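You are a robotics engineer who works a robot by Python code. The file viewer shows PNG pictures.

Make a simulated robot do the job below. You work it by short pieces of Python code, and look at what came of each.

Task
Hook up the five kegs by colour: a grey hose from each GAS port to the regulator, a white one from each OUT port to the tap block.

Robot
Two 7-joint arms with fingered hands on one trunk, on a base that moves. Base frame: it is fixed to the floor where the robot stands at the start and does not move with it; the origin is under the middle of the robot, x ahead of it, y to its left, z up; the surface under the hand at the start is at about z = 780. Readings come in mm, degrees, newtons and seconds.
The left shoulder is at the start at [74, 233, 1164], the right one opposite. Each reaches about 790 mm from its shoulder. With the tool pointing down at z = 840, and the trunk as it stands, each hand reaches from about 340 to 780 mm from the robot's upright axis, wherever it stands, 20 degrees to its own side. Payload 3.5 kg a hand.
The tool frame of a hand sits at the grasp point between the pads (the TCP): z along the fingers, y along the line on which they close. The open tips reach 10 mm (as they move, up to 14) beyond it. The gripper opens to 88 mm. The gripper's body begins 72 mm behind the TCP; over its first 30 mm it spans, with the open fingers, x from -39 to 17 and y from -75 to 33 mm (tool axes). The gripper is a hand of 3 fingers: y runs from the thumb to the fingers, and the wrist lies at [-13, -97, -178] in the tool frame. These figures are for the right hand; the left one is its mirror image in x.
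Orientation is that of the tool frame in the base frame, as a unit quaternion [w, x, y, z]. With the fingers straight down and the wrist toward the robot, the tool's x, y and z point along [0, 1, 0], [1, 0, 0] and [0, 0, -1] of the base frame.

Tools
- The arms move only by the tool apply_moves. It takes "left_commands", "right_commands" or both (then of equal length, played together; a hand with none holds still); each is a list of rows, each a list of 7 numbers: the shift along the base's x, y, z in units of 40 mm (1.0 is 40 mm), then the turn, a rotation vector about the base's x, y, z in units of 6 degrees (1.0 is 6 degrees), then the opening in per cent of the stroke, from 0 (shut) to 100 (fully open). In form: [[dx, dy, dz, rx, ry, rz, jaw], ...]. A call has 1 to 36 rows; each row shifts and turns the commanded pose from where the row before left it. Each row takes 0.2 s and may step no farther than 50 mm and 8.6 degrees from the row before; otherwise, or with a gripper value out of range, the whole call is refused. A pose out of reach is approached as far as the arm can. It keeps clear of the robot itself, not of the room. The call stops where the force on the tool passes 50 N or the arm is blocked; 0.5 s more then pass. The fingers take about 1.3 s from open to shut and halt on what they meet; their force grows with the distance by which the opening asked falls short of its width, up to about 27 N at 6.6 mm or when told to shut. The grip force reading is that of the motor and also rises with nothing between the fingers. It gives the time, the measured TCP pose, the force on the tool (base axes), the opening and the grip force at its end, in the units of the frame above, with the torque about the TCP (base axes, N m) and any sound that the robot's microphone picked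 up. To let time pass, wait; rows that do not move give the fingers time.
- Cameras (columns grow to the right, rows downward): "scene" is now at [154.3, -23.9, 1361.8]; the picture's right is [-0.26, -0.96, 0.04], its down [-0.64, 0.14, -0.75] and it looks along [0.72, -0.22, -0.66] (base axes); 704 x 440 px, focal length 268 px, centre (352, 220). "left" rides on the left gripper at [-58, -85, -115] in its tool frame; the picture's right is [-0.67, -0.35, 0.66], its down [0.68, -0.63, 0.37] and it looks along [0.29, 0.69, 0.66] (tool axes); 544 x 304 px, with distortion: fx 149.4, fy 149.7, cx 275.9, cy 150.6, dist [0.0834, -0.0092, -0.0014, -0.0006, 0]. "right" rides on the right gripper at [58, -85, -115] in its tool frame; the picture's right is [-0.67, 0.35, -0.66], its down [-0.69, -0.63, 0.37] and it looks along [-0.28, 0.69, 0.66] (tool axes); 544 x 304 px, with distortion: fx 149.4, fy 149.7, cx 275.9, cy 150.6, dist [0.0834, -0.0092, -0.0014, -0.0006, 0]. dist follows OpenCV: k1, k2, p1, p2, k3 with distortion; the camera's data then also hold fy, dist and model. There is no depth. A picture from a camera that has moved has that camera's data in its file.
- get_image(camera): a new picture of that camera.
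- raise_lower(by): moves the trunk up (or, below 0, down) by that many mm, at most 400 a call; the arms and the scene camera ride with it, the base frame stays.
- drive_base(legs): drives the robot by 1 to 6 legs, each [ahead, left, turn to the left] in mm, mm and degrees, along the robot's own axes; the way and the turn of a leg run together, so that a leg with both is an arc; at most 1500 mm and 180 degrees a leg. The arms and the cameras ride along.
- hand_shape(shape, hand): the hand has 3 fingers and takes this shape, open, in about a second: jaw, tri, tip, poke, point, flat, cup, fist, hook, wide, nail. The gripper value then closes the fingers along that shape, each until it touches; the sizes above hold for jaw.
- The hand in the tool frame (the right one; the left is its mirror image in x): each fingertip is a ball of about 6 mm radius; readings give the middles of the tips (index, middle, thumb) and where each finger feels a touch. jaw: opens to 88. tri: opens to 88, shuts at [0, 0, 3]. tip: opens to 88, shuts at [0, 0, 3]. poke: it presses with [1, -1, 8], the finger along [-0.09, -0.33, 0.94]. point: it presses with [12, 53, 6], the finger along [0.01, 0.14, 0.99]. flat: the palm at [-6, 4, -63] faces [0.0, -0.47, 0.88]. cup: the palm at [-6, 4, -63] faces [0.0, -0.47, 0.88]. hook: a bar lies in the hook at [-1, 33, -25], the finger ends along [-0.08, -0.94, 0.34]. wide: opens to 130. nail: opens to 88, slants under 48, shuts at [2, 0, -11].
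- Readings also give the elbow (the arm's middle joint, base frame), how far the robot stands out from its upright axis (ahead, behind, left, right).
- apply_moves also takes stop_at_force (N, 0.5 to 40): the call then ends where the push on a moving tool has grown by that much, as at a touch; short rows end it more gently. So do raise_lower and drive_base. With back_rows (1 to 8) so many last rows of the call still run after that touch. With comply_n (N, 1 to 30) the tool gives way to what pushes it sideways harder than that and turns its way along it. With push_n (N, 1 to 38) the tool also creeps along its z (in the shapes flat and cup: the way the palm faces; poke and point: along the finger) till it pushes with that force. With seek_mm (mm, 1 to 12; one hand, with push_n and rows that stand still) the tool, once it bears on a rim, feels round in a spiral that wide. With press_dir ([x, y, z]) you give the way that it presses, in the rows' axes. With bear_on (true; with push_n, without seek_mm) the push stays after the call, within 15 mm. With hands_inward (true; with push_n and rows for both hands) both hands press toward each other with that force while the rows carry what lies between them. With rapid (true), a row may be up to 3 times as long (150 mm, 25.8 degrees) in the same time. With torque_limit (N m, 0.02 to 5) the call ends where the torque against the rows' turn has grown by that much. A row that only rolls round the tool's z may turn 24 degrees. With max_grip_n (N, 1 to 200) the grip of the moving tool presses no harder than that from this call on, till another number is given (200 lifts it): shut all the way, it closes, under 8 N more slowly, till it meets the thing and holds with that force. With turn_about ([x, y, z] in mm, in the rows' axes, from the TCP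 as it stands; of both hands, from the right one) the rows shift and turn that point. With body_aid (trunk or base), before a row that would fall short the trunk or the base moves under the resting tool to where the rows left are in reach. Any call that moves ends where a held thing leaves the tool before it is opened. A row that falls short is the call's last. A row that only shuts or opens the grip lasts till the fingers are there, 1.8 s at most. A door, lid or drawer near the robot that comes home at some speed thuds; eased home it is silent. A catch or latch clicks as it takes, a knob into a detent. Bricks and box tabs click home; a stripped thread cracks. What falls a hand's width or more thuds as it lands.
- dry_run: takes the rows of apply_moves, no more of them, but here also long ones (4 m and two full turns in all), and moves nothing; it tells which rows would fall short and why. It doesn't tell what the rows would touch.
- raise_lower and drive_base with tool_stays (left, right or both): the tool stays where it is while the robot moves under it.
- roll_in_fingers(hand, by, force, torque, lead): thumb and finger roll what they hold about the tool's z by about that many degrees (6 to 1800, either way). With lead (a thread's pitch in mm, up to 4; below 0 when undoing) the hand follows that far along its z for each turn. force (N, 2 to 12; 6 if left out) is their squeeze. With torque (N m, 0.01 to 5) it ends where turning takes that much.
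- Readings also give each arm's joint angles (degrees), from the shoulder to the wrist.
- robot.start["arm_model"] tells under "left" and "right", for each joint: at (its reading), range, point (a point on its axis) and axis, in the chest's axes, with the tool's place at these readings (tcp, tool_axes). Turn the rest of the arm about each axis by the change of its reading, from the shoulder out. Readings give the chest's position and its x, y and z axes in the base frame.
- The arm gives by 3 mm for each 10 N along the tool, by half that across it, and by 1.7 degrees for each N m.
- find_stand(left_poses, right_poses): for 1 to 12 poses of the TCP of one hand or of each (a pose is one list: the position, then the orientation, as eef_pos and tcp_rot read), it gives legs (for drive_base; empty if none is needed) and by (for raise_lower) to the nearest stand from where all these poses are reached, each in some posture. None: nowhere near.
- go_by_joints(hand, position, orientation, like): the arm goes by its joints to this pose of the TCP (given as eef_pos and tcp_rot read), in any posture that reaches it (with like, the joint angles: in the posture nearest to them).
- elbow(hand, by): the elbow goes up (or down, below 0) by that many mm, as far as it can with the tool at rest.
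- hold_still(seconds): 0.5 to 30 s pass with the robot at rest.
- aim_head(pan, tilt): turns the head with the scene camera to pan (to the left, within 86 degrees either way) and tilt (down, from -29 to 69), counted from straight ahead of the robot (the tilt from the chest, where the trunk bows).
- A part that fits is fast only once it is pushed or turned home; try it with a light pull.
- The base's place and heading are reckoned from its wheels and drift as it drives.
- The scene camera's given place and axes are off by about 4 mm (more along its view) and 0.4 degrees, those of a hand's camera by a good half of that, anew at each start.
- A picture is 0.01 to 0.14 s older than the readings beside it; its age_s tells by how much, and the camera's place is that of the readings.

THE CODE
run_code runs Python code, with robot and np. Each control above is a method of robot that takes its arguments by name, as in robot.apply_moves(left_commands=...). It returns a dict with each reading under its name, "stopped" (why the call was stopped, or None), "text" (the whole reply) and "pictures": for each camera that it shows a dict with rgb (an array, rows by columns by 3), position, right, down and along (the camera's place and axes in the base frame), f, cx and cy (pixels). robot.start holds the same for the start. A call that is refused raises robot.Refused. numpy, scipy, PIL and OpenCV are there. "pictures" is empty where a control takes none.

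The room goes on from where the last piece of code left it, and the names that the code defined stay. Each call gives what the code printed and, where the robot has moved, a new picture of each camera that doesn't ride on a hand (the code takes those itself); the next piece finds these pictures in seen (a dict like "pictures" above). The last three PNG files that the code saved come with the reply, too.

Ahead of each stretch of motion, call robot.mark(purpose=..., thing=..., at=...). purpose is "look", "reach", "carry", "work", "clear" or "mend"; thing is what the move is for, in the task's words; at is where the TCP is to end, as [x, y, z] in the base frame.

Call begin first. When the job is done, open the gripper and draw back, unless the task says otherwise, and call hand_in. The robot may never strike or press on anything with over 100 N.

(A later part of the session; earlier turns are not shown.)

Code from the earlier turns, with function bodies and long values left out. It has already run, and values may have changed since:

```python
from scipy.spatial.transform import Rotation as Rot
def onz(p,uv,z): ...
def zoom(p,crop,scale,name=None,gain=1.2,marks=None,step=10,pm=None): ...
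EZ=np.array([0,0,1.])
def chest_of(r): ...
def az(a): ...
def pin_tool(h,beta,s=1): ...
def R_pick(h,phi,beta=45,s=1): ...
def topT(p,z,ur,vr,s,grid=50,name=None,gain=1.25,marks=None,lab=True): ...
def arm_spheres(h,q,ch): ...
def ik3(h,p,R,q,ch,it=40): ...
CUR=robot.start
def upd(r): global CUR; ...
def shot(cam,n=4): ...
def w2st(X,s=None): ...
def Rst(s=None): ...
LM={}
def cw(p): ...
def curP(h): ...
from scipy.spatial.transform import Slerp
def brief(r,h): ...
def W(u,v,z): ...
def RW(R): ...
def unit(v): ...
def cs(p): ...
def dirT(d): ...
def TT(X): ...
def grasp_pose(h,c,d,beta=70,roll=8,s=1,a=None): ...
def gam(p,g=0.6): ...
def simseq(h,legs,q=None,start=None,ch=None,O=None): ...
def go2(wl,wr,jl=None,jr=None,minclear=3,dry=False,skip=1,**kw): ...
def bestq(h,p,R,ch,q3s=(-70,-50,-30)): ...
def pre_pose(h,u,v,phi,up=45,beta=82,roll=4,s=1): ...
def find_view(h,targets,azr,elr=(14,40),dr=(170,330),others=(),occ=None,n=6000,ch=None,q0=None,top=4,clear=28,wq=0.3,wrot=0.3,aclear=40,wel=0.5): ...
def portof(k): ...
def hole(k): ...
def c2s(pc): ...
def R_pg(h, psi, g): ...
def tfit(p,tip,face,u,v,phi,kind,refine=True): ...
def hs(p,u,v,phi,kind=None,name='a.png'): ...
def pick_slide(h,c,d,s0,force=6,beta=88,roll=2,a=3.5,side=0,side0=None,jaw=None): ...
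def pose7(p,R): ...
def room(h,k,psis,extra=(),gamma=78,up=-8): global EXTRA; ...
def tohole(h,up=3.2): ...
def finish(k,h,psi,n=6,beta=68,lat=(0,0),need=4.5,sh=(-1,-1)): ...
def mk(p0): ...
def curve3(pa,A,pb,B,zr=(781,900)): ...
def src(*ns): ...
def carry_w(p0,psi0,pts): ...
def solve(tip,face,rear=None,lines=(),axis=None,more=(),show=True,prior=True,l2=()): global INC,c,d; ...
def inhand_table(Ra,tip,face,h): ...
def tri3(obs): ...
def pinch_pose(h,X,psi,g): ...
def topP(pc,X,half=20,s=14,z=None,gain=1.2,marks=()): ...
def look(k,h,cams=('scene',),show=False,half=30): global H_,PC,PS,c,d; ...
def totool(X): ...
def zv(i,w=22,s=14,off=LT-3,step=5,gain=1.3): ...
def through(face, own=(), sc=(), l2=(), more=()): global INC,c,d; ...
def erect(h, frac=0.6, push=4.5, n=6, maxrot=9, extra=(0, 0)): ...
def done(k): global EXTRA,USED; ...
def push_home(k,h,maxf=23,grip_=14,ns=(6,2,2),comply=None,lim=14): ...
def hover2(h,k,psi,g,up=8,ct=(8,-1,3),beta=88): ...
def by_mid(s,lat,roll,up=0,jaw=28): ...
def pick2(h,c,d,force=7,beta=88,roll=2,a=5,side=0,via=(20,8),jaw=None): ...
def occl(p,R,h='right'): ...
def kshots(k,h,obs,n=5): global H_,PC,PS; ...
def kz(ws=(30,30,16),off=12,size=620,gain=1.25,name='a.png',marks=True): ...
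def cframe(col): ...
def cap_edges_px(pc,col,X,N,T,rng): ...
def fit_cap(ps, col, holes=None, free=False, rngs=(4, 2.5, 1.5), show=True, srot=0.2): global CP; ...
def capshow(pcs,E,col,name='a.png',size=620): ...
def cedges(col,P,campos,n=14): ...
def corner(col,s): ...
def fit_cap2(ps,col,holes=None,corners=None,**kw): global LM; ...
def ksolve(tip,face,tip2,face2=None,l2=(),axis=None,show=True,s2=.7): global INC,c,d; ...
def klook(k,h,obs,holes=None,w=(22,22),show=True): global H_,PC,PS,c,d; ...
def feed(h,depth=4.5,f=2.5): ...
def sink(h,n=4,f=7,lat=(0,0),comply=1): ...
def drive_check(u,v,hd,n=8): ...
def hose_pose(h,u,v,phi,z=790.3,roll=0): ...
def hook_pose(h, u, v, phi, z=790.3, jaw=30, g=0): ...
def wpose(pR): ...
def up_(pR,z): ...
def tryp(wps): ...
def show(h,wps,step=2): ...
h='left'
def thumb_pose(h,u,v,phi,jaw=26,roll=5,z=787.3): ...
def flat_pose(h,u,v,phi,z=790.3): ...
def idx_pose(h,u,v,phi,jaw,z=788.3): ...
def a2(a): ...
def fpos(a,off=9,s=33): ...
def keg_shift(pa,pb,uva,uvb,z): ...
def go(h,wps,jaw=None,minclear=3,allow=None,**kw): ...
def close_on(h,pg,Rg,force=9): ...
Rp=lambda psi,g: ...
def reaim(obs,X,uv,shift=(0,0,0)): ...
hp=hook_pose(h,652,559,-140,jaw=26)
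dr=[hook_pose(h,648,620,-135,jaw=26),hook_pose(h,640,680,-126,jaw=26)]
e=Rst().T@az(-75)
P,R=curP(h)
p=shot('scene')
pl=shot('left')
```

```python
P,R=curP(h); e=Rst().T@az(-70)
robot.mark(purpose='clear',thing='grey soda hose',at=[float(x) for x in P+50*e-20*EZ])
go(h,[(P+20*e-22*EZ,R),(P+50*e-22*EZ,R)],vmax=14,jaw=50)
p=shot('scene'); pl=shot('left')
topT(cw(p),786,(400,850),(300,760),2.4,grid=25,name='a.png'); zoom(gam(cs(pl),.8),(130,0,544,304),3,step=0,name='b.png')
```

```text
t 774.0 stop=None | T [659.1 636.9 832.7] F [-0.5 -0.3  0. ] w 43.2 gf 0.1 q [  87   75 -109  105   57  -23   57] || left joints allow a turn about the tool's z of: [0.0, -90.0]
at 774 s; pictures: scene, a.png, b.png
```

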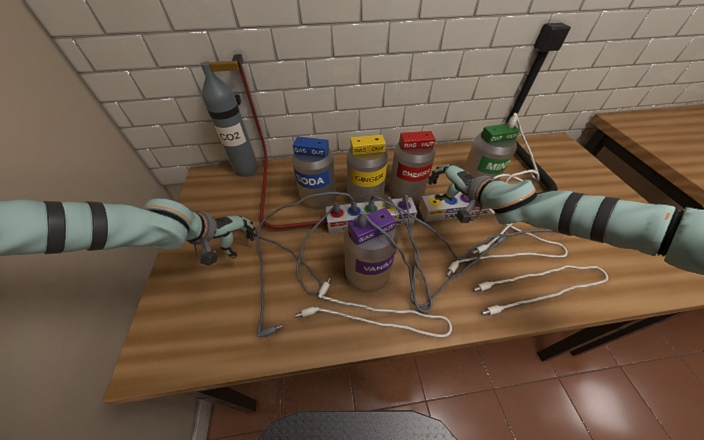

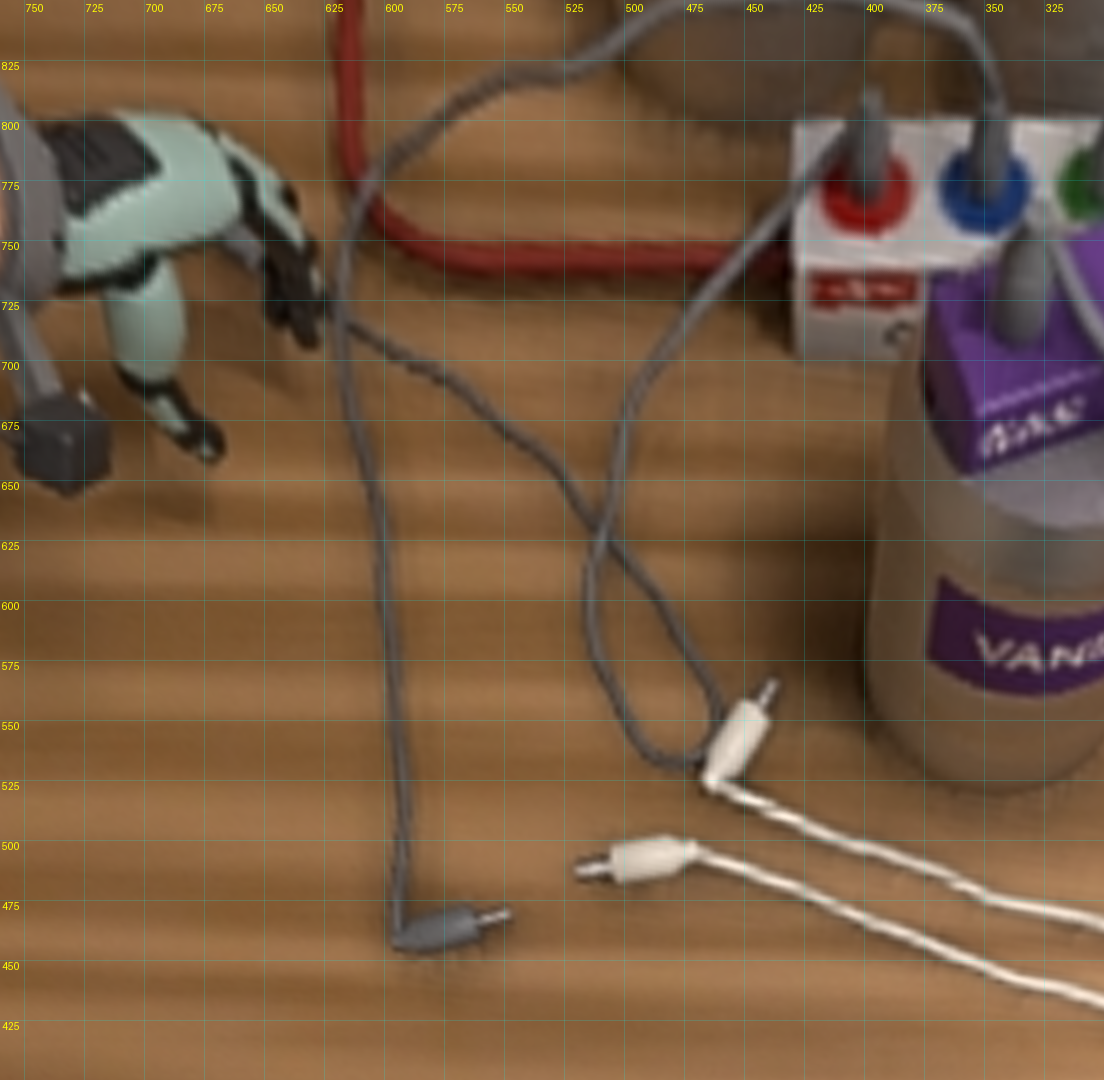

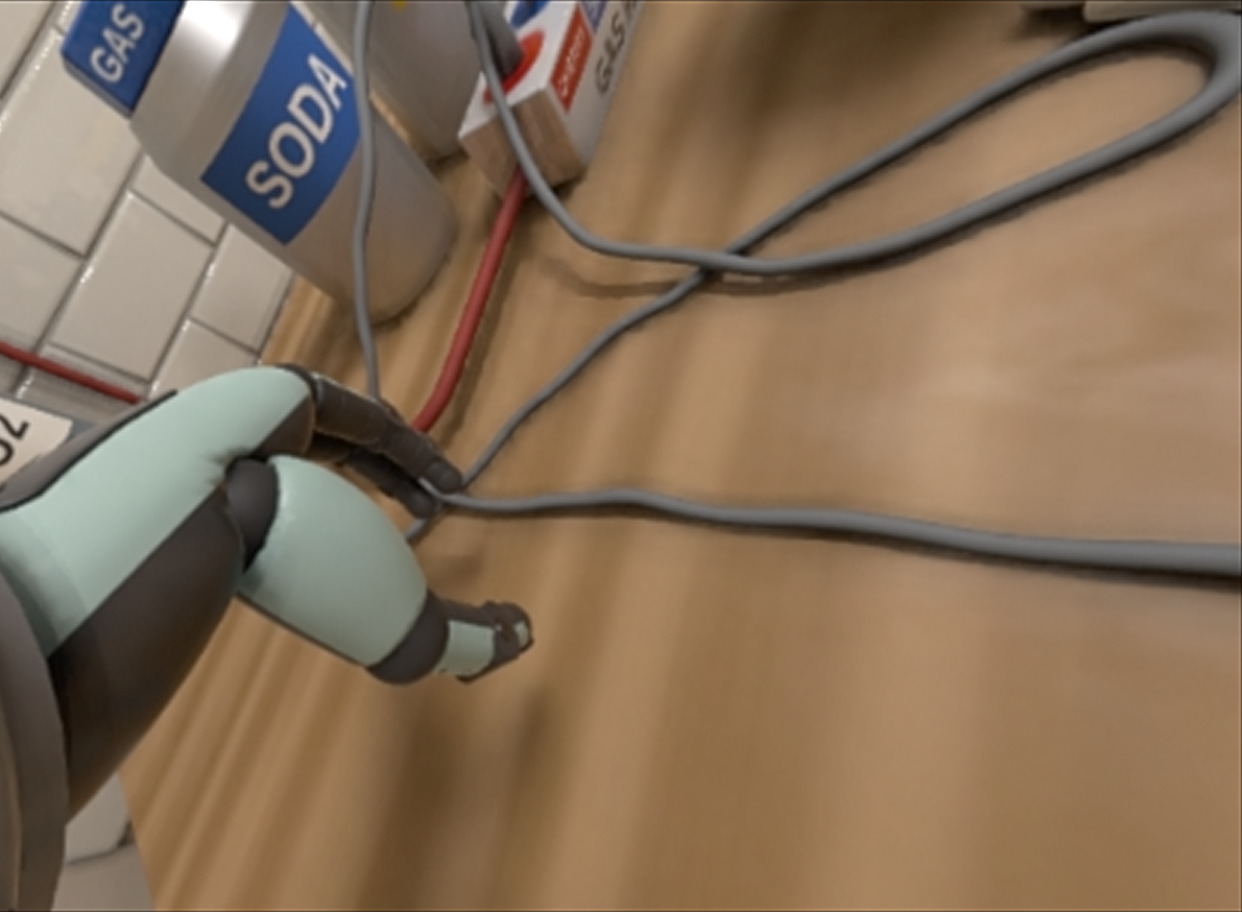

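```python
ch=chest_of(CUR); print(CUR['trunk travel left (down, up)'])
k='Gblue'
for dz in (0,50,90):
    c2=(ch[0]+dz*EZ,ch[1])
    for upz in (30,0):
        pp=pre_pose(h,463,574,-88,up=upz,beta=88,roll=2); print(dz,upz,bestq(h,pp[0],pp[1],c2,q3s=(-100,-80,-60,-40,-20))[1::2])
    for psi in (-25,-10,5):
        hv=hover2(h,k,psi,77,ct=(6,0,3),up=9); print('   hover',psi,bestq(h,hv[0],hv[1],c2,q3s=(-80,-50))) 
```

```text
[-230.0, 224.0]
0 30 ['[66, 61, -100, 145, 48, -111, 157] m0 c46', '[48, 61, -80, 145, 47, -115, 144] m0 c21', '[29, 56, -60, 144, 44, -118, 129] m0 c15', '[10, 41, -40, 143, 37, -118, 106] m0 c45', '[-9, 5, -20, 142, 18, -108, 58] m1 c51']
0 0 ['[62, 59, -100, 140, 42, -109, 155] m4 c21', '[43, 59, -80, 140, 40, -111, 140] m4 c21', '[24, 54, -60, 140, 36, -111, 124] m4 c16', '[6, 39, -40, 139, 28, -109, 99] m5 c21', '[-12, 5, -20, 138, 13, -97, 54] m6 c21']
   hover -25 ['[82, 48, -80, 56, -3, 33, -9] m54 c37', '[82, 47, -80, 56, -166, -33, -172] m-1 c37', '[70, 42, -50, 56, -50, 38, 15] m53 c37', '[70, 42, -50, 56, 150, -38, -146] m13 c37']
   hover -10 ['[82, 50, -80, 71, 54, 5, -49] m67 c37', '[82, 50, -80, 71, -124, -5, 134] m37 c37', '[67, 44, -50, 70, -92, 16, 71] m66 c37', '[67, 44, -50, 70, 96, -16, -101] m66 c37']
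   hover 5 ['[82, 48, -80, 78, 167, 25, -169] m-3 c37', '[82, 48, -80, 78, 0, -25, 24] m66 c37', '[66, 41, -50, 77, -169, 27, 142] m-5 c37', '[66, 41, -50, 77, 25, -27, -24] m64 c37']
50 30 ['[59, 58, -100, 137, 38, -106, 153] m7 c46', '[40, 58, -80, 137, 35, -107, 138] m7 c22', '[22, 52, -60, 136, 31, -107, 121] m7 c18', '[4, 37, -40, 135, 23, -103, 96] m8 c51', '[-14, 5, -20, 134, 11, -91, 53] m9 c51']
50 0 ['[55, 56, -100, 131, 33, -103, 151] m12 c21', '[37, 56, -80, 131, 29, -102, 135] m12 c21', '[19, 50, -60, 131, 24, -100, 117] m13 c21', '[1, 35, -40, 130, 17, -95, 92] m13 c21', '[-15, 6, -20, 129, 7, -83, 51] m14 c21']
   hover -25 ['[78, 43, -80, 51, 0, 37, -18] m48 c37', '[78, 43, -80, 51, -161, -37, -179] m-6 c37', '[67, 38, -50, 50, -44, 40, 4] m48 c37', '[67, 38, -50, 50, 156, -40, -155] m7 c37']
   hover -10 ['[77, 47, -80, 66, 57, 9, -57] m64 c37', '[77, 47, -80, 66, -119, -9, 129] m43 c37', '[63, 40, -50, 66, -75, 13, 51] m63 c37', '[63, 40, -50, 66, 112, -13, -123] m49 c37']
   hover 5 ['[77, 45, -80, 73, 153, 24, -158] m10 c37', '[77, 45, -80, 73, -14, -24, 34] m67 c37', '[62, 38, -50, 73, -177, 22, 149] m-13 c37', '[62, 38, -50, 73, 14, -22, -20] m60 c37']
90 30 ['[53, 55, -100, 130, 31, -102, 151] m14 c50', '[35, 55, -80, 130, 27, -101, 135] m14 c26', '[18, 49, -60, 129, 22, -98, 116] m14 c24', '[0, 35, -40, 128, 15, -92, 91] m15 c51', '[-15, 6, -20, 127, 6, -81, 51] m16 c51']
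90 0 ['[50, 53, -100, 124, 26, -98, 150] m20 c21', '[33, 53, -80, 124, 22, -96, 132] m20 c21', '[15, 47, -60, 123, 16, -92, 113] m20 c21', '[-2, 33, -40, 123, 9, -85, 88] m21 c21', '[-16, 6, -20, 122, 3, -73, 50] m22 c21']
   hover -25 ['[75, 38, -80, 43, 2, 41, -24] m41 c37', '[75, 38, -80, 43, -157, -41, 178] m-5 c37', '[66, 34, -50, 43, -40, 43, -6] m40 c37', '[66, 34, -50, 43, 162, -43, -163] m2 c37']
   hover -10 ['[74, 43, -80, 61, 52, 14, -56] m58 c37', '[74, 43, -80, 61, -121, -14, 130] m41 c37', '[61, 37, -50, 60, -53, 13, 25] m58 c37', '[61, 37, -50, 60, 134, -13, -148] m23 c37']
   hover 5 ['[74, 41, -80, 68, 141, 23, -148] m22 c37', '[74, 41, -80, 68, -27, -23, 44] m64 c37', '[59, 34, -50, 68, 174, 17, 157] m-10 c37', '[59, 34, -50, 68, 3, -17, -15] m57 c37']
at 774 s; pictures: none, as the robot has not moved
```

```python
pp=pre_pose(h,463,574,-88,up=30,beta=88,roll=2)
robot.mark(purpose='reach',thing='grey soda hose, free plug',at=[float(x) for x in pp[0]-30*EZ])
r=upd(robot.raise_lower(by=70)); brief(r,h); print(CUR['chest position'],TT(curP('right')[0]))
wps=[(W(560,605,870),RW(R_pick(h,-112,90))),pp]
show(h,wps,2); go(h,wps,jaw=26,dry=True)
```

```text
t 775.5 stop=None | T [658.6 637.1 900.4] F [0.1 0.5 0.9] w 43.7 gf 0.1 q [ 66  71 -86  99  72 -33  39]
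[246.3, 370.2, 1227.0] [716.  151.2 965.4]
0 [659. 637. 900.] [ 66.  71. -86.  98.  73. -33.  38.] 0.0 (11, 'lwall', 16) elbow [ 407.  881. 1214.]
2 [616. 623. 887.] [ 60.  72. -82. 109.  54. -42.  64.] 0.0 (0, 'lwall', 16) elbow [ 393.  892. 1197.]
4 [548. 601. 864.] [ 48.  68. -77. 122.  39. -64.  95.] 0.0 (-4, 'lwall', 16) elbow [ 377.  896. 1155.]
6 [492. 584. 835.] [ 38.  60. -76. 128.  32. -88. 119.] 0.0 (10, 'lwall', 16) elbow [ 360.  882. 1096.]
8 [463. 575. 820.] [  32.   54.  -75.  129.   31. -100.  129.] 0.0 (23, 'lwall', 16) elbow [ 343.  869. 1061.]
8 rows {'qend': array([  32.,   54.,  -75.,  129.,   31., -100.,  129.]), 'err': 0.0, 'marg': 15, 'clear': (-4, 'lwall', 16)} every row is in reach
at 776 s; pictures: scene
```

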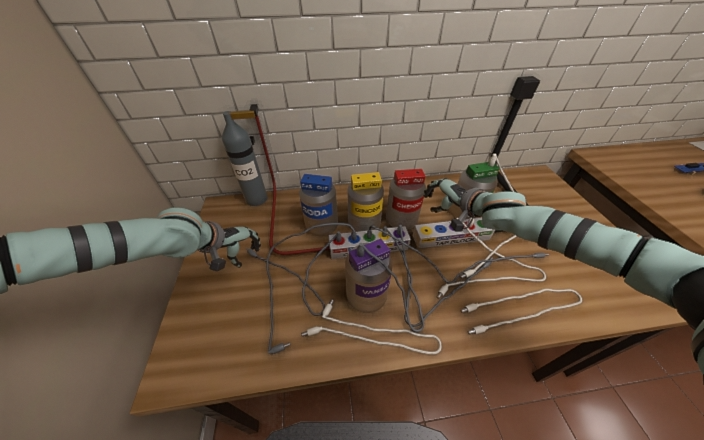

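```python
go(h,wps,jaw=26)
pl=shot('left'); hs(pl,463,574,-76,name='a.png')
```

```text
t 777.6 stop=None | T [463.6 575.2 822.6] F [-0.   0.3  0.2] w 21.0 gf 0.1 q [  30   54  -73  130   30 -101  128] || left joints allow a turn about the tool's z of: [330.0, -80.0]
at 778 s; pictures: scene, a.png
```

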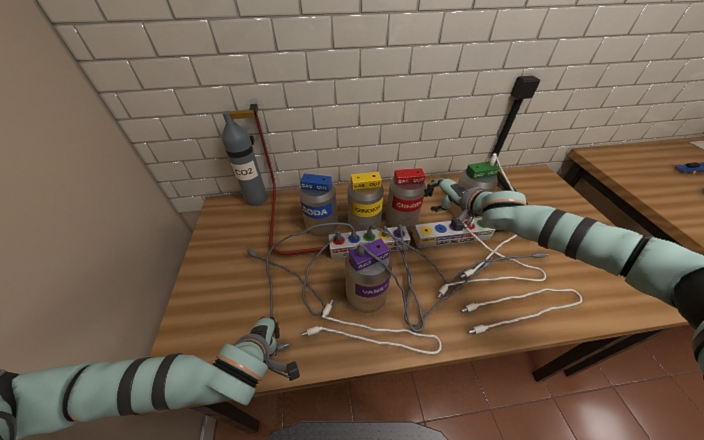

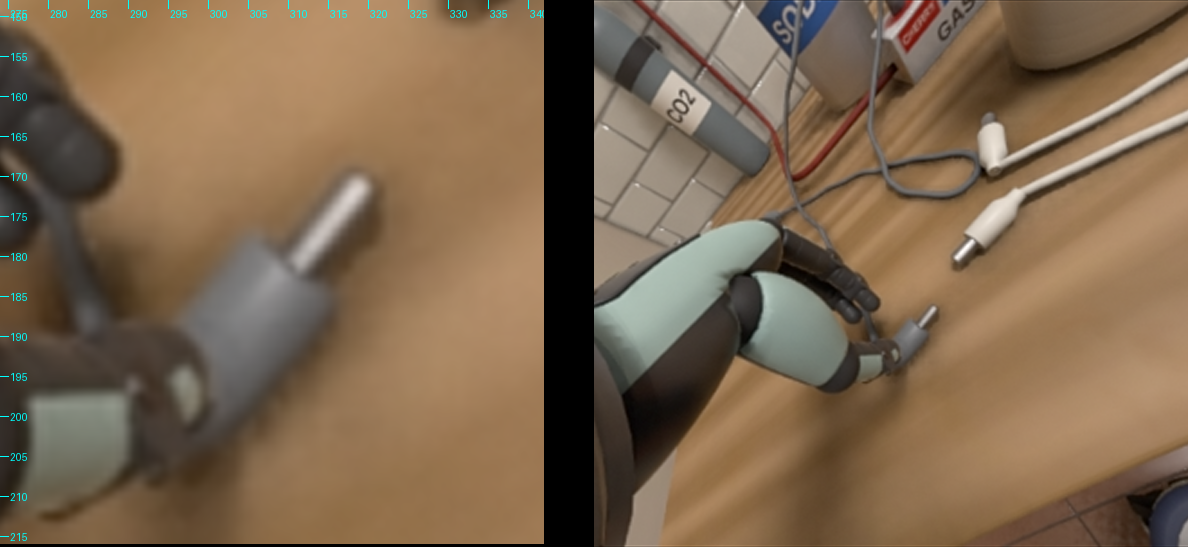

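```python
c,d=tfit(pl,(318,171.8),(309.8,182.8),463,574,-76,'g')
hz=[TT(onz(cs(pl),uv,785.5)) for uv in ((285.6,188),(283,181),(280.5,173.5))]; print(hz)
for dphi,a in ((0,7),(-8,8.5),(-12,9)):
    pg,Rg,ct,dt=grasp_pose(h,c,Rst().T@az(dirT(d)[0]+dphi),beta=88,roll=2,a=a); print(dphi,a,[TT(pg+Rg@np.array(f))[:2] for f in CUR['left_fingertips']],ct)
print(TT(c-24*d))
```

```text
res [ 0.4 -0.6 -0.5  0.5]
[459.  577.6 787.8] (-73.1, -0.0)
fit [(34, 0.48)] sd [0.5 0.5 0.7 1.9 1.3]
plug [459.3 576.  787.9] (-71.1, 0.0)
[array([478.9, 595.8, 785.5]), array([489.6, 595.2, 785.5]), array([501.8, 594.2, 785.5])]
0 7 [array([475.2, 581.7]), array([471.9, 595.1]), array([442.4, 576.1])] [-5.01 -0.5   2.83]
-8 8.5 [array([475.6, 580.9]), array([474.2, 594.6]), array([442.2, 579.9])] [-6.51 -0.5   2.88]
-12 9 [array([475.8, 580.3]), array([475.4, 594. ]), array([442.5, 581.6])] [-7.01 -0.5   2.9 ]
[451.5 598.8 787.9]
at 778 s; pictures: none, as the robot has not moved
```

```python
f0=dirT(d)[0]; nk=c-24*d
def cage(f,s,z=1.2):
    dd=Rst().T@az(f); cc=nk+24*dd; pg,Rg,ct,dt=grasp_pose(h,cc,dd,beta=88,roll=2,a=2-s); return pg+z*EZ,Rg
w0=cage(f0-5,7); print([TT(w0[0]+w0[1]@np.array(f))[:2] for f in CUR['left_fingertips']])
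go(h,[up_(w0,14),w0],vmax=12,jaw=28)
robot.mark(purpose='work',thing='grey soda hose plug (turn it for the grasp)',at=[float(x) for x in cage(f0-45,-7)[0]])
go(h,[cage(f0-25,7),cage(f0-48,5),cage(f0-45,-7)],vmax=8,wmax=6)
pl=shot('left'); zoom(gam(cs(pl),.8),(250,135,340,225),9,step=5,name='a.png')
```

```text
[array([476.5, 568. ]), array([474.4, 581.6]), array([443.3, 565.3])]
t 778.9 stop=None | T [458.8 567.7 791.3] F [ 0.  -0.6  0. ] w 21.8 gf 0.1 q [  25   45  -71  123   31 -111  139] || left joints allow a turn about the tool's z of: [340.0, -70.0]
t 781.2 stop=None | T [444.6 582.4 791.9] F [-0.6 -0.   0.7] w 22.6 gf 0.1 q [ 39  64 -90 127  11 -64 108] || left joints allow a turn about the tool's z of: [300.0, -110.0]
at 781 s; pictures: scene, a.png
```

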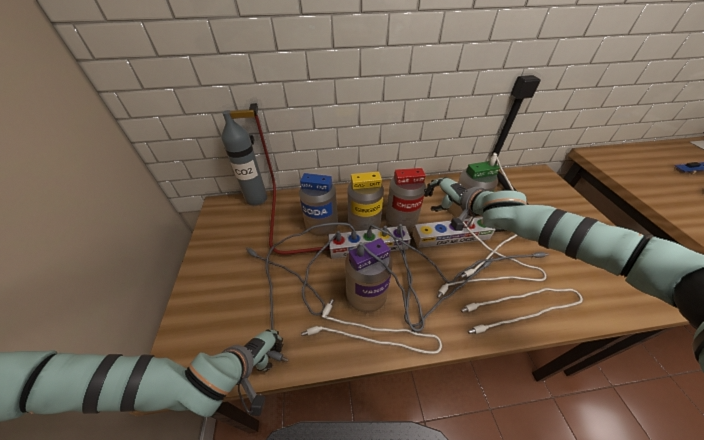

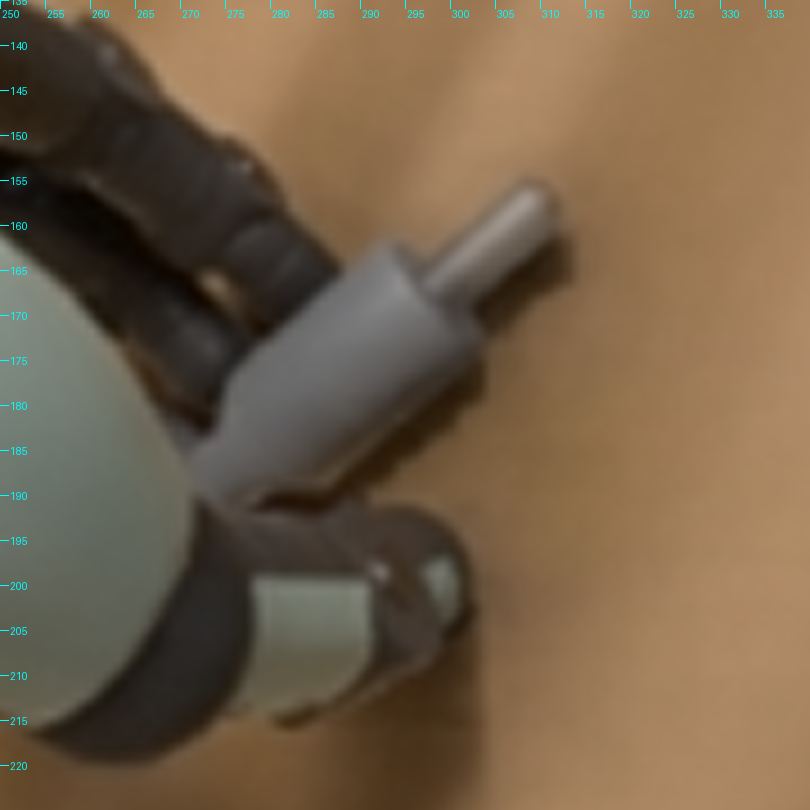

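```python
c,d=tfit(pl,(309.5,158.3),(297.8,167.8),442,580,-116,'g'); P,R=curP(h); print(R.T@(c-P),R.T@d)
pg,Rg,ct,dt=grasp_pose(h,c,d,beta=88,roll=2,a=10.5); print(R.T@(pg-P))
```

```text
res [ 0.9 -0.6 -1.   0.5]
[446.6 579.5 787.8] (-119.9, 0.1)
fit [(42, 0.44)] sd [0.6 0.4 0.7 1.2 1.9]
plug [446.2 577.7 787.8] (-122.3, 0.4)
[-3.44  3.31  4.36] [-0.99 -0.11  0.02]
[4.99 4.72 1.42]
at 781 s; pictures: none, as the robot has not moved
```

```python
pg=pg-2*unit(Rg[:,1]*np.array([1,1,0]))
robot.mark(purpose='reach',thing='grey soda hose, free plug',at=[float(x) for x in pg])
go(h,[(pg+1*EZ,Rg)],check=False,vmax=6)
close_on(h,pg,Rg)
pl=shot('left',8); zoom(gam(cs(pl),.8),(262,140,332,210),11,step=5,name='a.png')
```

```text
t 782.0 stop=None | T [449.3 586.7 791.9] F [-0.9 -0.5  0.2] w 22.6 gf 0.1 q [ 41  66 -92 126   9 -56 102] || left joints allow a turn about the tool's z of: [290.0, -120.0]
t 783.0 stop=stopped in row 2 (left hand): the force on the tool changed by as much as was asked; the commanded pose now lies on the row's line, as far along as the tool got | T [449.1 586.8 791.7] F [ 0.2 -0.6  2.2] w 22.7 gf 0.1 q [ 41  66 -92 126   9 -56 102] || left_touch: [-, -, [-2.3, -21.4, 10.4]] ; left joints allow a turn about the tool's z of: [290.0, -120.0] ; stopped in row 2 (left hand): the force on the tool changed by as much as was asked; the commanded pose now lies on the row's line, as far along as the tool got
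off [-0.3   0.93  1.23]
t 784.9 stop=None | T [448.8 586.6 791.7] F [0.8 0.2 3.2] w 6.5 gf 8.6 q [ 41  66 -92 126   9 -55 102] || left_mean force: [0.1, 0.47, 2.23] ; left_touch: [[-4.4, 6.6, 3.1], [7.3, 2.9, 4.8], [-1.3, -10.4, 5.3]] ; right_mean force: [-0.15, -0.13, -0.21] ; left joints allow a turn about the tool's z of: [290.0, -120.0]
off [-0.58  0.83  1.23] [[-5.1, 9.5, 2.9], [8.8, 6.8, 3.7], [-1.5, -13.0, 2.8]]
at 785 s; pictures: scene, a.png
```

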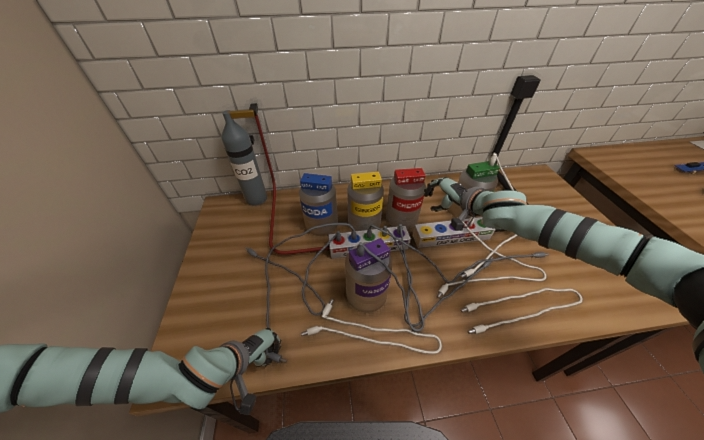

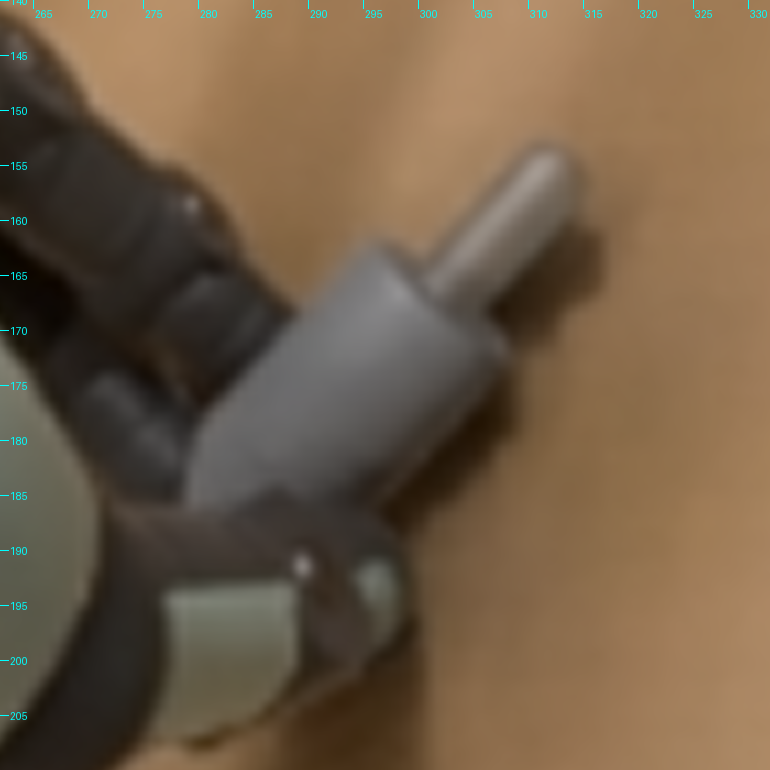

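```python
k='Gblue'; P,R=curP(h); hv=hover2(h,k,-15,77,ct=(8,0,3),up=10); print(TT(hv[0]))
w1=[(P+25*EZ+Rst().T@az(-50)*8,R),(W(505,530,890),Rp(32,22)),(W(620,495,975),Rp(5,50))]
w2=[(W(760,485,1030),Rp(-12,72)),(hv[0]+6*EZ+Rst().T@az(170)*25,hv[1]),hv]
simseq(h,[('a',w1),('b',w2)])
robot.mark(purpose='carry',thing='grey hose plug to the soda keg, GAS port',at=[float(x) for x in hv[0]])
go(h,w1,vmax=28); print(CUR['left_fingertips'])
p=shot('scene'); pl=shot('left')
zoom(cs(p),(140,150,420,380),4,step=0,name='a.png'); zoom(gam(cs(pl),.8),(130,0,544,304),3,step=0,name='b.png')
```

```text
[ 863.6  469.6 1021.1]
a 12 {'qend': array([  81.,   61., -100.,  122.,   14.,  -49.,   48.]), 'err': 0.0, 'marg': 12, 'clear': (-5, 'lwall', 16)}
b 8 {'qend': array([ 62.,  31., -45.,  46., -52.,  29.,  11.]), 'err': 0.0, 'marg': 24, 'clear': (40, 'blue', 0)}
t 787.8 stop=None | T [620.1 494.2 973.2] F [ 0.9 -0.4 -0.5] w 6.3 gf 9.3 q [ 79  62 -99 122  13 -49  48] || left_touch: [[-4.6, 5.9, 3.4], [8.4, 3.2, 3.9], [-0.4, -8.0, 2.6]] ; left joints allow a turn about the tool's z of: [60.0, -150.0]
[[-4.0, 10.0, 3.0], [8.8, 6.8, 3.7], [-1.5, -13.0, 2.8]]
at 788 s; pictures: scene, a.png, b.png
```

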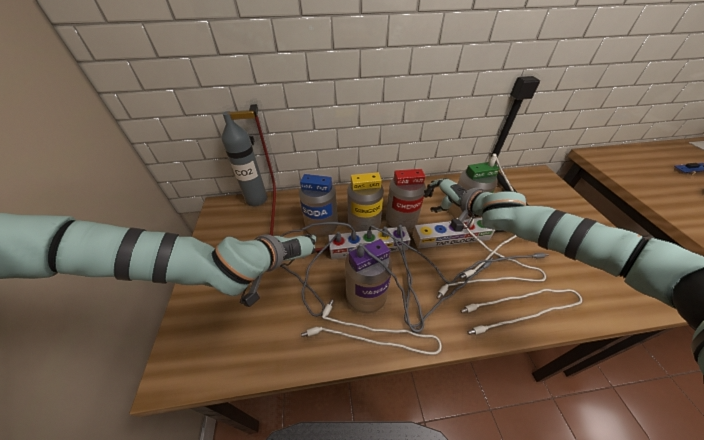

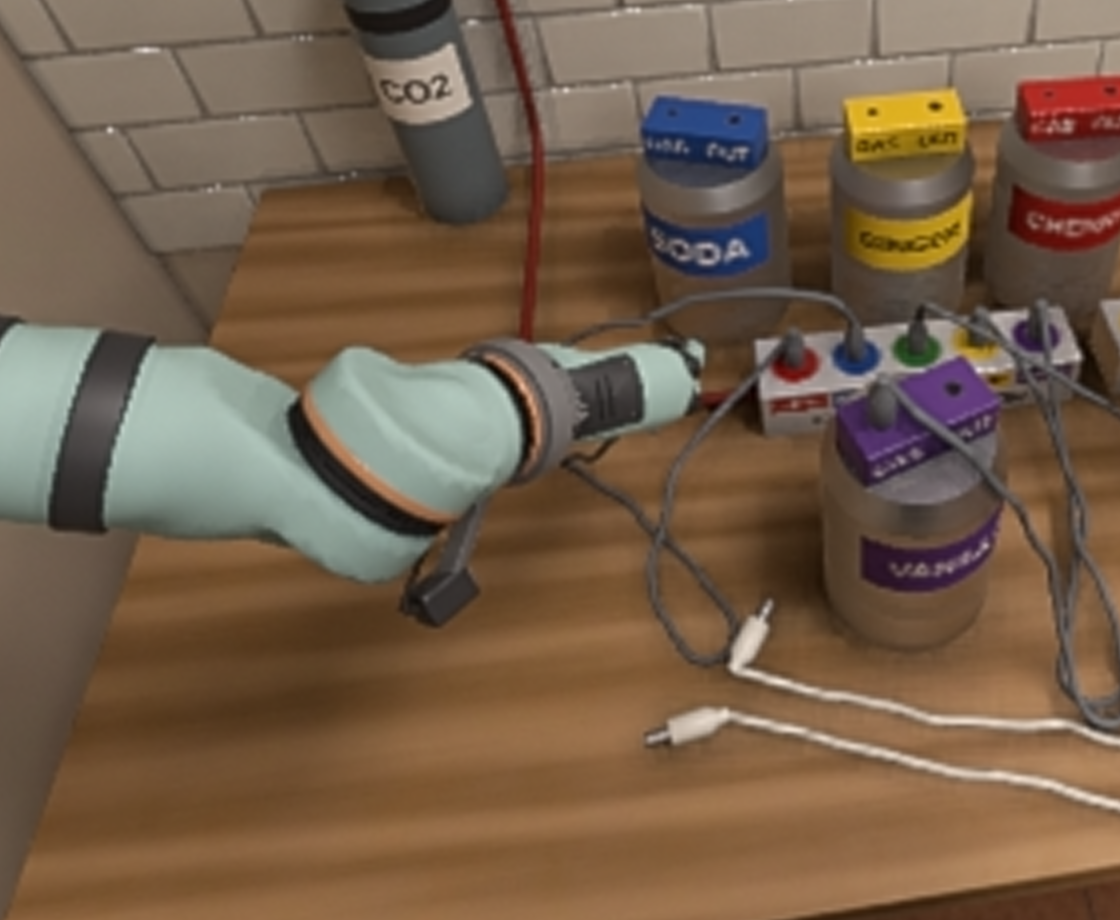

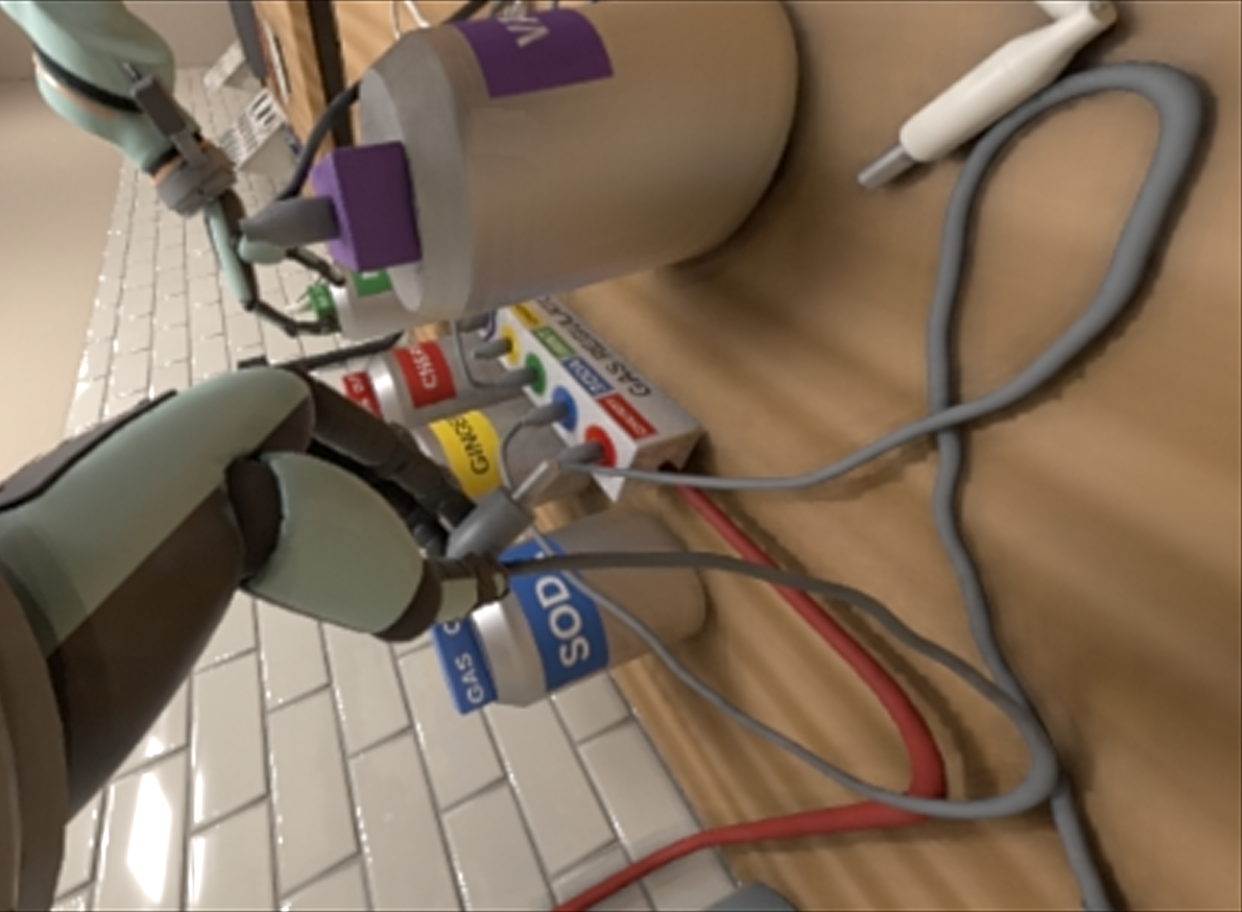

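```python
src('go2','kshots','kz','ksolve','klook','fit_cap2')
ch=chest_of(CUR); q,ok=ik3('left',hv[0],hv[1],[62,31,-45,46,-52,29,11],ch); SL=arm_spheres('left',q,ch)[0]; O=occl(hv[0],hv[1],'left'); Hh=portof(k)
vs=find_view('right',[Hh+2*EZ,Hh+12*EZ],(-150,-95),elr=(14,30),dr=(150,300),others=[SL],occ=[O,O],aclear=35,top=6)
```

```text
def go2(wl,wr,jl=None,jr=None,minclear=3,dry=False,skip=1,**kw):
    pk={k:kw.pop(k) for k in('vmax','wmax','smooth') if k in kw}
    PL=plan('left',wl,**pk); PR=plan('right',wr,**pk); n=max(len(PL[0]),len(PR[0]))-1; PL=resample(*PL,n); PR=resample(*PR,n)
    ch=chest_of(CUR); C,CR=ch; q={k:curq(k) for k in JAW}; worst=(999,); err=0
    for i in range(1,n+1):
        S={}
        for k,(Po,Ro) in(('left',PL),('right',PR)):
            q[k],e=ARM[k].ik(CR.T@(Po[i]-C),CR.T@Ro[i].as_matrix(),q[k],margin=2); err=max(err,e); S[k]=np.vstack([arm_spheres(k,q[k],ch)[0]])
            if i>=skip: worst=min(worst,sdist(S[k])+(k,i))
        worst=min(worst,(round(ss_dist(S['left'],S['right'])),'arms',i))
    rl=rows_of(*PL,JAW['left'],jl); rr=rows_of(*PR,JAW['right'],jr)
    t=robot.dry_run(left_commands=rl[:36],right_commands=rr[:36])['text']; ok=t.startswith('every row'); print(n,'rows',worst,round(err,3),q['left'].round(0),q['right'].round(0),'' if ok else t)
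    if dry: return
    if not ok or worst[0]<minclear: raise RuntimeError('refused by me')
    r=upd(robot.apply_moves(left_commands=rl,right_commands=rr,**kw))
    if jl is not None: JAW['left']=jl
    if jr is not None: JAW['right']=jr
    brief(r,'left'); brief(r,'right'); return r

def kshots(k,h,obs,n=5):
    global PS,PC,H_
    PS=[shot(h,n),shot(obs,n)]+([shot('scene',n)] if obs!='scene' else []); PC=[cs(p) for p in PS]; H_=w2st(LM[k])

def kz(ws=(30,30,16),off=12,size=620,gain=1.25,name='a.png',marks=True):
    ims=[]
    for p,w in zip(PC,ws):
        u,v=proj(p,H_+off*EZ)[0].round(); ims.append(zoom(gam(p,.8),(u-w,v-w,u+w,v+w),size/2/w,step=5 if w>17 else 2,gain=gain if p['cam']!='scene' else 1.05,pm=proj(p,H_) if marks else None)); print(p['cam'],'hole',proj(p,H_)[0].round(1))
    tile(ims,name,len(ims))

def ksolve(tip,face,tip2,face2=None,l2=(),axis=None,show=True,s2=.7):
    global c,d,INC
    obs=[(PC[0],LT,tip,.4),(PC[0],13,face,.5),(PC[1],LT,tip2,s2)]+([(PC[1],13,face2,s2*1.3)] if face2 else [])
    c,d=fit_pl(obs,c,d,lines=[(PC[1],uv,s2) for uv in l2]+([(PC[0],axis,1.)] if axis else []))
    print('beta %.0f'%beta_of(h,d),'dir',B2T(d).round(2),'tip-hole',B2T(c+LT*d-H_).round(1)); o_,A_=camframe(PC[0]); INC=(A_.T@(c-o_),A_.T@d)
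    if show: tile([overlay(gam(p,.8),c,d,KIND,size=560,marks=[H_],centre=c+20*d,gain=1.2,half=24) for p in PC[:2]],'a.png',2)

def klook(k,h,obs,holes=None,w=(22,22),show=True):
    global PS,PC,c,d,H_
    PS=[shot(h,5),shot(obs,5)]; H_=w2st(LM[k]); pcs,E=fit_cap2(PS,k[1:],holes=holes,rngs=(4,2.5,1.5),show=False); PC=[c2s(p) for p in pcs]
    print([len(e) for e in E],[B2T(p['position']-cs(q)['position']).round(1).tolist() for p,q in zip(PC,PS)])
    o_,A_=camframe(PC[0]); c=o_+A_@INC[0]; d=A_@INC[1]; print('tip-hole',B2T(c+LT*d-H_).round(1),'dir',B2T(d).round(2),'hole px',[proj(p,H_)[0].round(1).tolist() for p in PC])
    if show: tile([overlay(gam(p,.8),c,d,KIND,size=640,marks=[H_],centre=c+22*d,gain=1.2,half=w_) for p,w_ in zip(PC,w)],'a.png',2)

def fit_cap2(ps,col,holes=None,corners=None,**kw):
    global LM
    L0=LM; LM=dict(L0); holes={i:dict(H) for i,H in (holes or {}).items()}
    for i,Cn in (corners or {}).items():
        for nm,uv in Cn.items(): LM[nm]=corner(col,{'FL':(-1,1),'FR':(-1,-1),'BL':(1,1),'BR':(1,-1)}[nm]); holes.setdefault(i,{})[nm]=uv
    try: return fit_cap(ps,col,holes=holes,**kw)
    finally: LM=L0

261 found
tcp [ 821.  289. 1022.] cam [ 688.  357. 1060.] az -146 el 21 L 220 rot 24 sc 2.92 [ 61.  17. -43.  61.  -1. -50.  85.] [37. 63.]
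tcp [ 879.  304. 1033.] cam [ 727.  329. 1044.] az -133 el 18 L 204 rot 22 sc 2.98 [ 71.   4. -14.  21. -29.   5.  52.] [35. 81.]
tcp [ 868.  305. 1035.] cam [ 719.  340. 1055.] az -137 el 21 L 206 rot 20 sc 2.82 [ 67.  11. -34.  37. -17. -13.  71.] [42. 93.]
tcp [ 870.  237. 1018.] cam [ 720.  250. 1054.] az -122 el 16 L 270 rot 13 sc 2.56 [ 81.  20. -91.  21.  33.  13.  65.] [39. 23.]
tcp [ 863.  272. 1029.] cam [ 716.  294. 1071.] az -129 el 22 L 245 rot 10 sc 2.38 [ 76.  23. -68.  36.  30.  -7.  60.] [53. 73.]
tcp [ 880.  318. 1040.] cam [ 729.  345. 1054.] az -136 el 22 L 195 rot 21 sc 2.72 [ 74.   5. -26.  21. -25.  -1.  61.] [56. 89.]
at 788 s; pictures: none, as the robot has not moved
```

```python
o=vs[2]; p0,R0_=curP('right')
wr=[(W(730,190,1035),Slerp([0,1],Rot.from_matrix([R0_,o[2]]))(.5).as_matrix()),(o[1]+8*EZ,o[2]),(o[1],o[2])]
go2(w2,wr,vmax=26); print(CUR['left_fingertips'])
kshots(k,h,'right'); kz(ws=(40,50,20))
```

```text
12 rows (40, 'blue', 0, 'left', 12) 0 [ 62.  32. -47.  47. -49.  28.  10.] [ 67.  11. -36.  37. -18. -13.  73.] 
t 791.3 stop=None | T [ 864.4  470.  1022.6] F [-0.1  0.2 -1.4] w 5.9 gf 8.6 q [ 62  34 -50  50 -45  25  12] || left_touch: [[-5.3, 7.5, 2.9], [7.8, 3.6, 4.1], [-0.6, -8.8, 3.2]] ; left joints allow a turn about the tool's z of: [200.0, -120.0] ; right joints allow a turn about the tool's z of: [50.0, -30.0]
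t 791.3 stop=None | T [ 868.9  306.6 1033.5] F [ 0.2  0.5 -0.7] w 28.0 gf 0.1 q [ 66  12 -36  41 -14 -16  71] || left_touch: [[-5.3, 7.5, 2.9], [7.8, 3.6, 4.1], [-0.6, -8.8, 3.2]] ; left joints allow a turn about the tool's z of: [200.0, -120.0] ; right joints allow a turn about the tool's z of: [50.0, -30.0]
[[-4.0, 10.0, 3.0], [8.8, 6.8, 3.7], [-1.5, -13.0, 2.8]]
left hole [324.  147.5]
right hole [ 36.3 100.2]
scene hole [308.3 177.7]
at 791 s; pictures: scene, a.png
```

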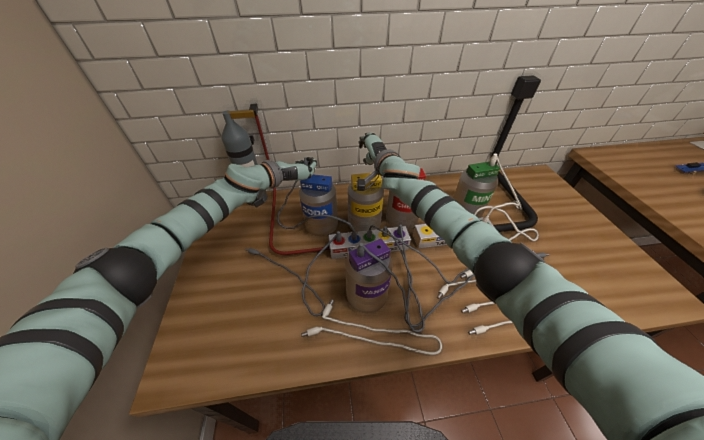

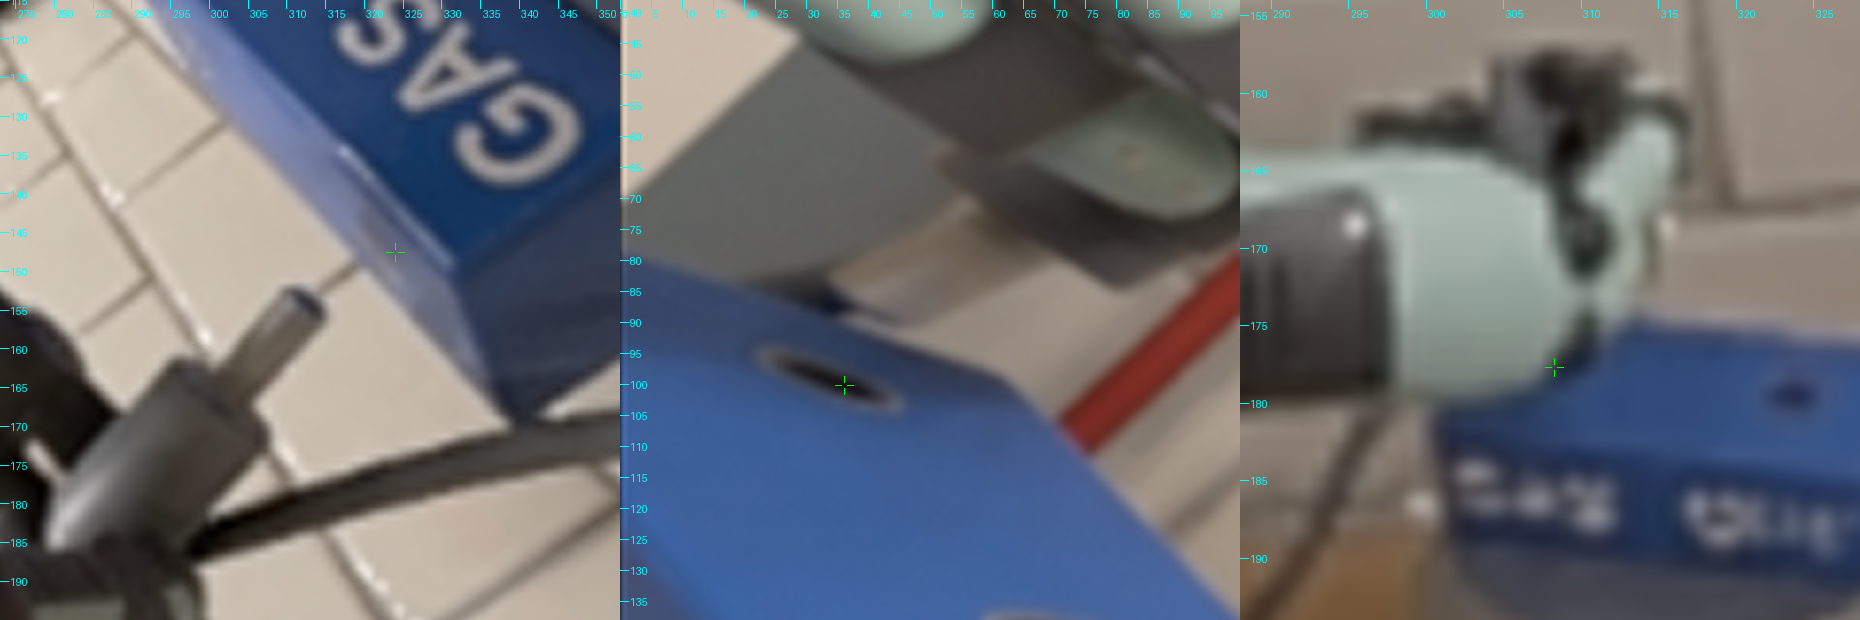

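```python
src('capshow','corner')
PS=PS[:2]
pcs,E=fit_cap2(PS,'blue',holes={1:{'Gblue':(33.7,99.2)}},corners={0:{'FL':(331.5,149.3),'BL':(339.2,170)}})
```

```text
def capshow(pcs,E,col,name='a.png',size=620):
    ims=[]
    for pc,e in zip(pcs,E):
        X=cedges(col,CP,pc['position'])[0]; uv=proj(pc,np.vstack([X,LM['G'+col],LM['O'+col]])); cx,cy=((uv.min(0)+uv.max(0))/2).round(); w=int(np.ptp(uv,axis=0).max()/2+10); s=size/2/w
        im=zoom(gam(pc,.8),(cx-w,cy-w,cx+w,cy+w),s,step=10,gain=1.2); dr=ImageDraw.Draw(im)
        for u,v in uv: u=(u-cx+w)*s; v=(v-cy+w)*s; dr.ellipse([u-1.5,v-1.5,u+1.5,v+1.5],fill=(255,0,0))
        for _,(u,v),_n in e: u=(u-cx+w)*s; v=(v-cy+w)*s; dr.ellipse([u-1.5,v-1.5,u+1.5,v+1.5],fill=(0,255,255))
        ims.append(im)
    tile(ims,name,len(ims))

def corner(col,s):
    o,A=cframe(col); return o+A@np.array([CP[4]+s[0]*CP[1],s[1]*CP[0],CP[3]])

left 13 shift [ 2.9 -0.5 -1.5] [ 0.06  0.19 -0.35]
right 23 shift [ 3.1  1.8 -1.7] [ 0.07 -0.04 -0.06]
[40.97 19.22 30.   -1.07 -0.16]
at 791 s; pictures: none, as the robot has not moved
```

```python
capshow(pcs,E,'blue',name='b.png')
PC=[c2s(p_) for p_ in pcs]; H_=w2st(LM[k]); P,R=curP(h); c=P+R@np.array([-8,0,3]); d=R@pin_tool(h,88)
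ksolve((312.3,154.2),(301.8,167),(40.5,86),face2=(67,72.5),s2=1.0)
```

```text
res [ 0.3 -0.3 -0.7  0.8 -0.2  0.2 -0.1  0.6] tip sd [0.4 0.4 0.3]
beta 95 dir [-0.33 -0.02 -0.94] tip-hole [-1.4  1.4 10.2]
at 791 s; pictures: b.png, a.png
```

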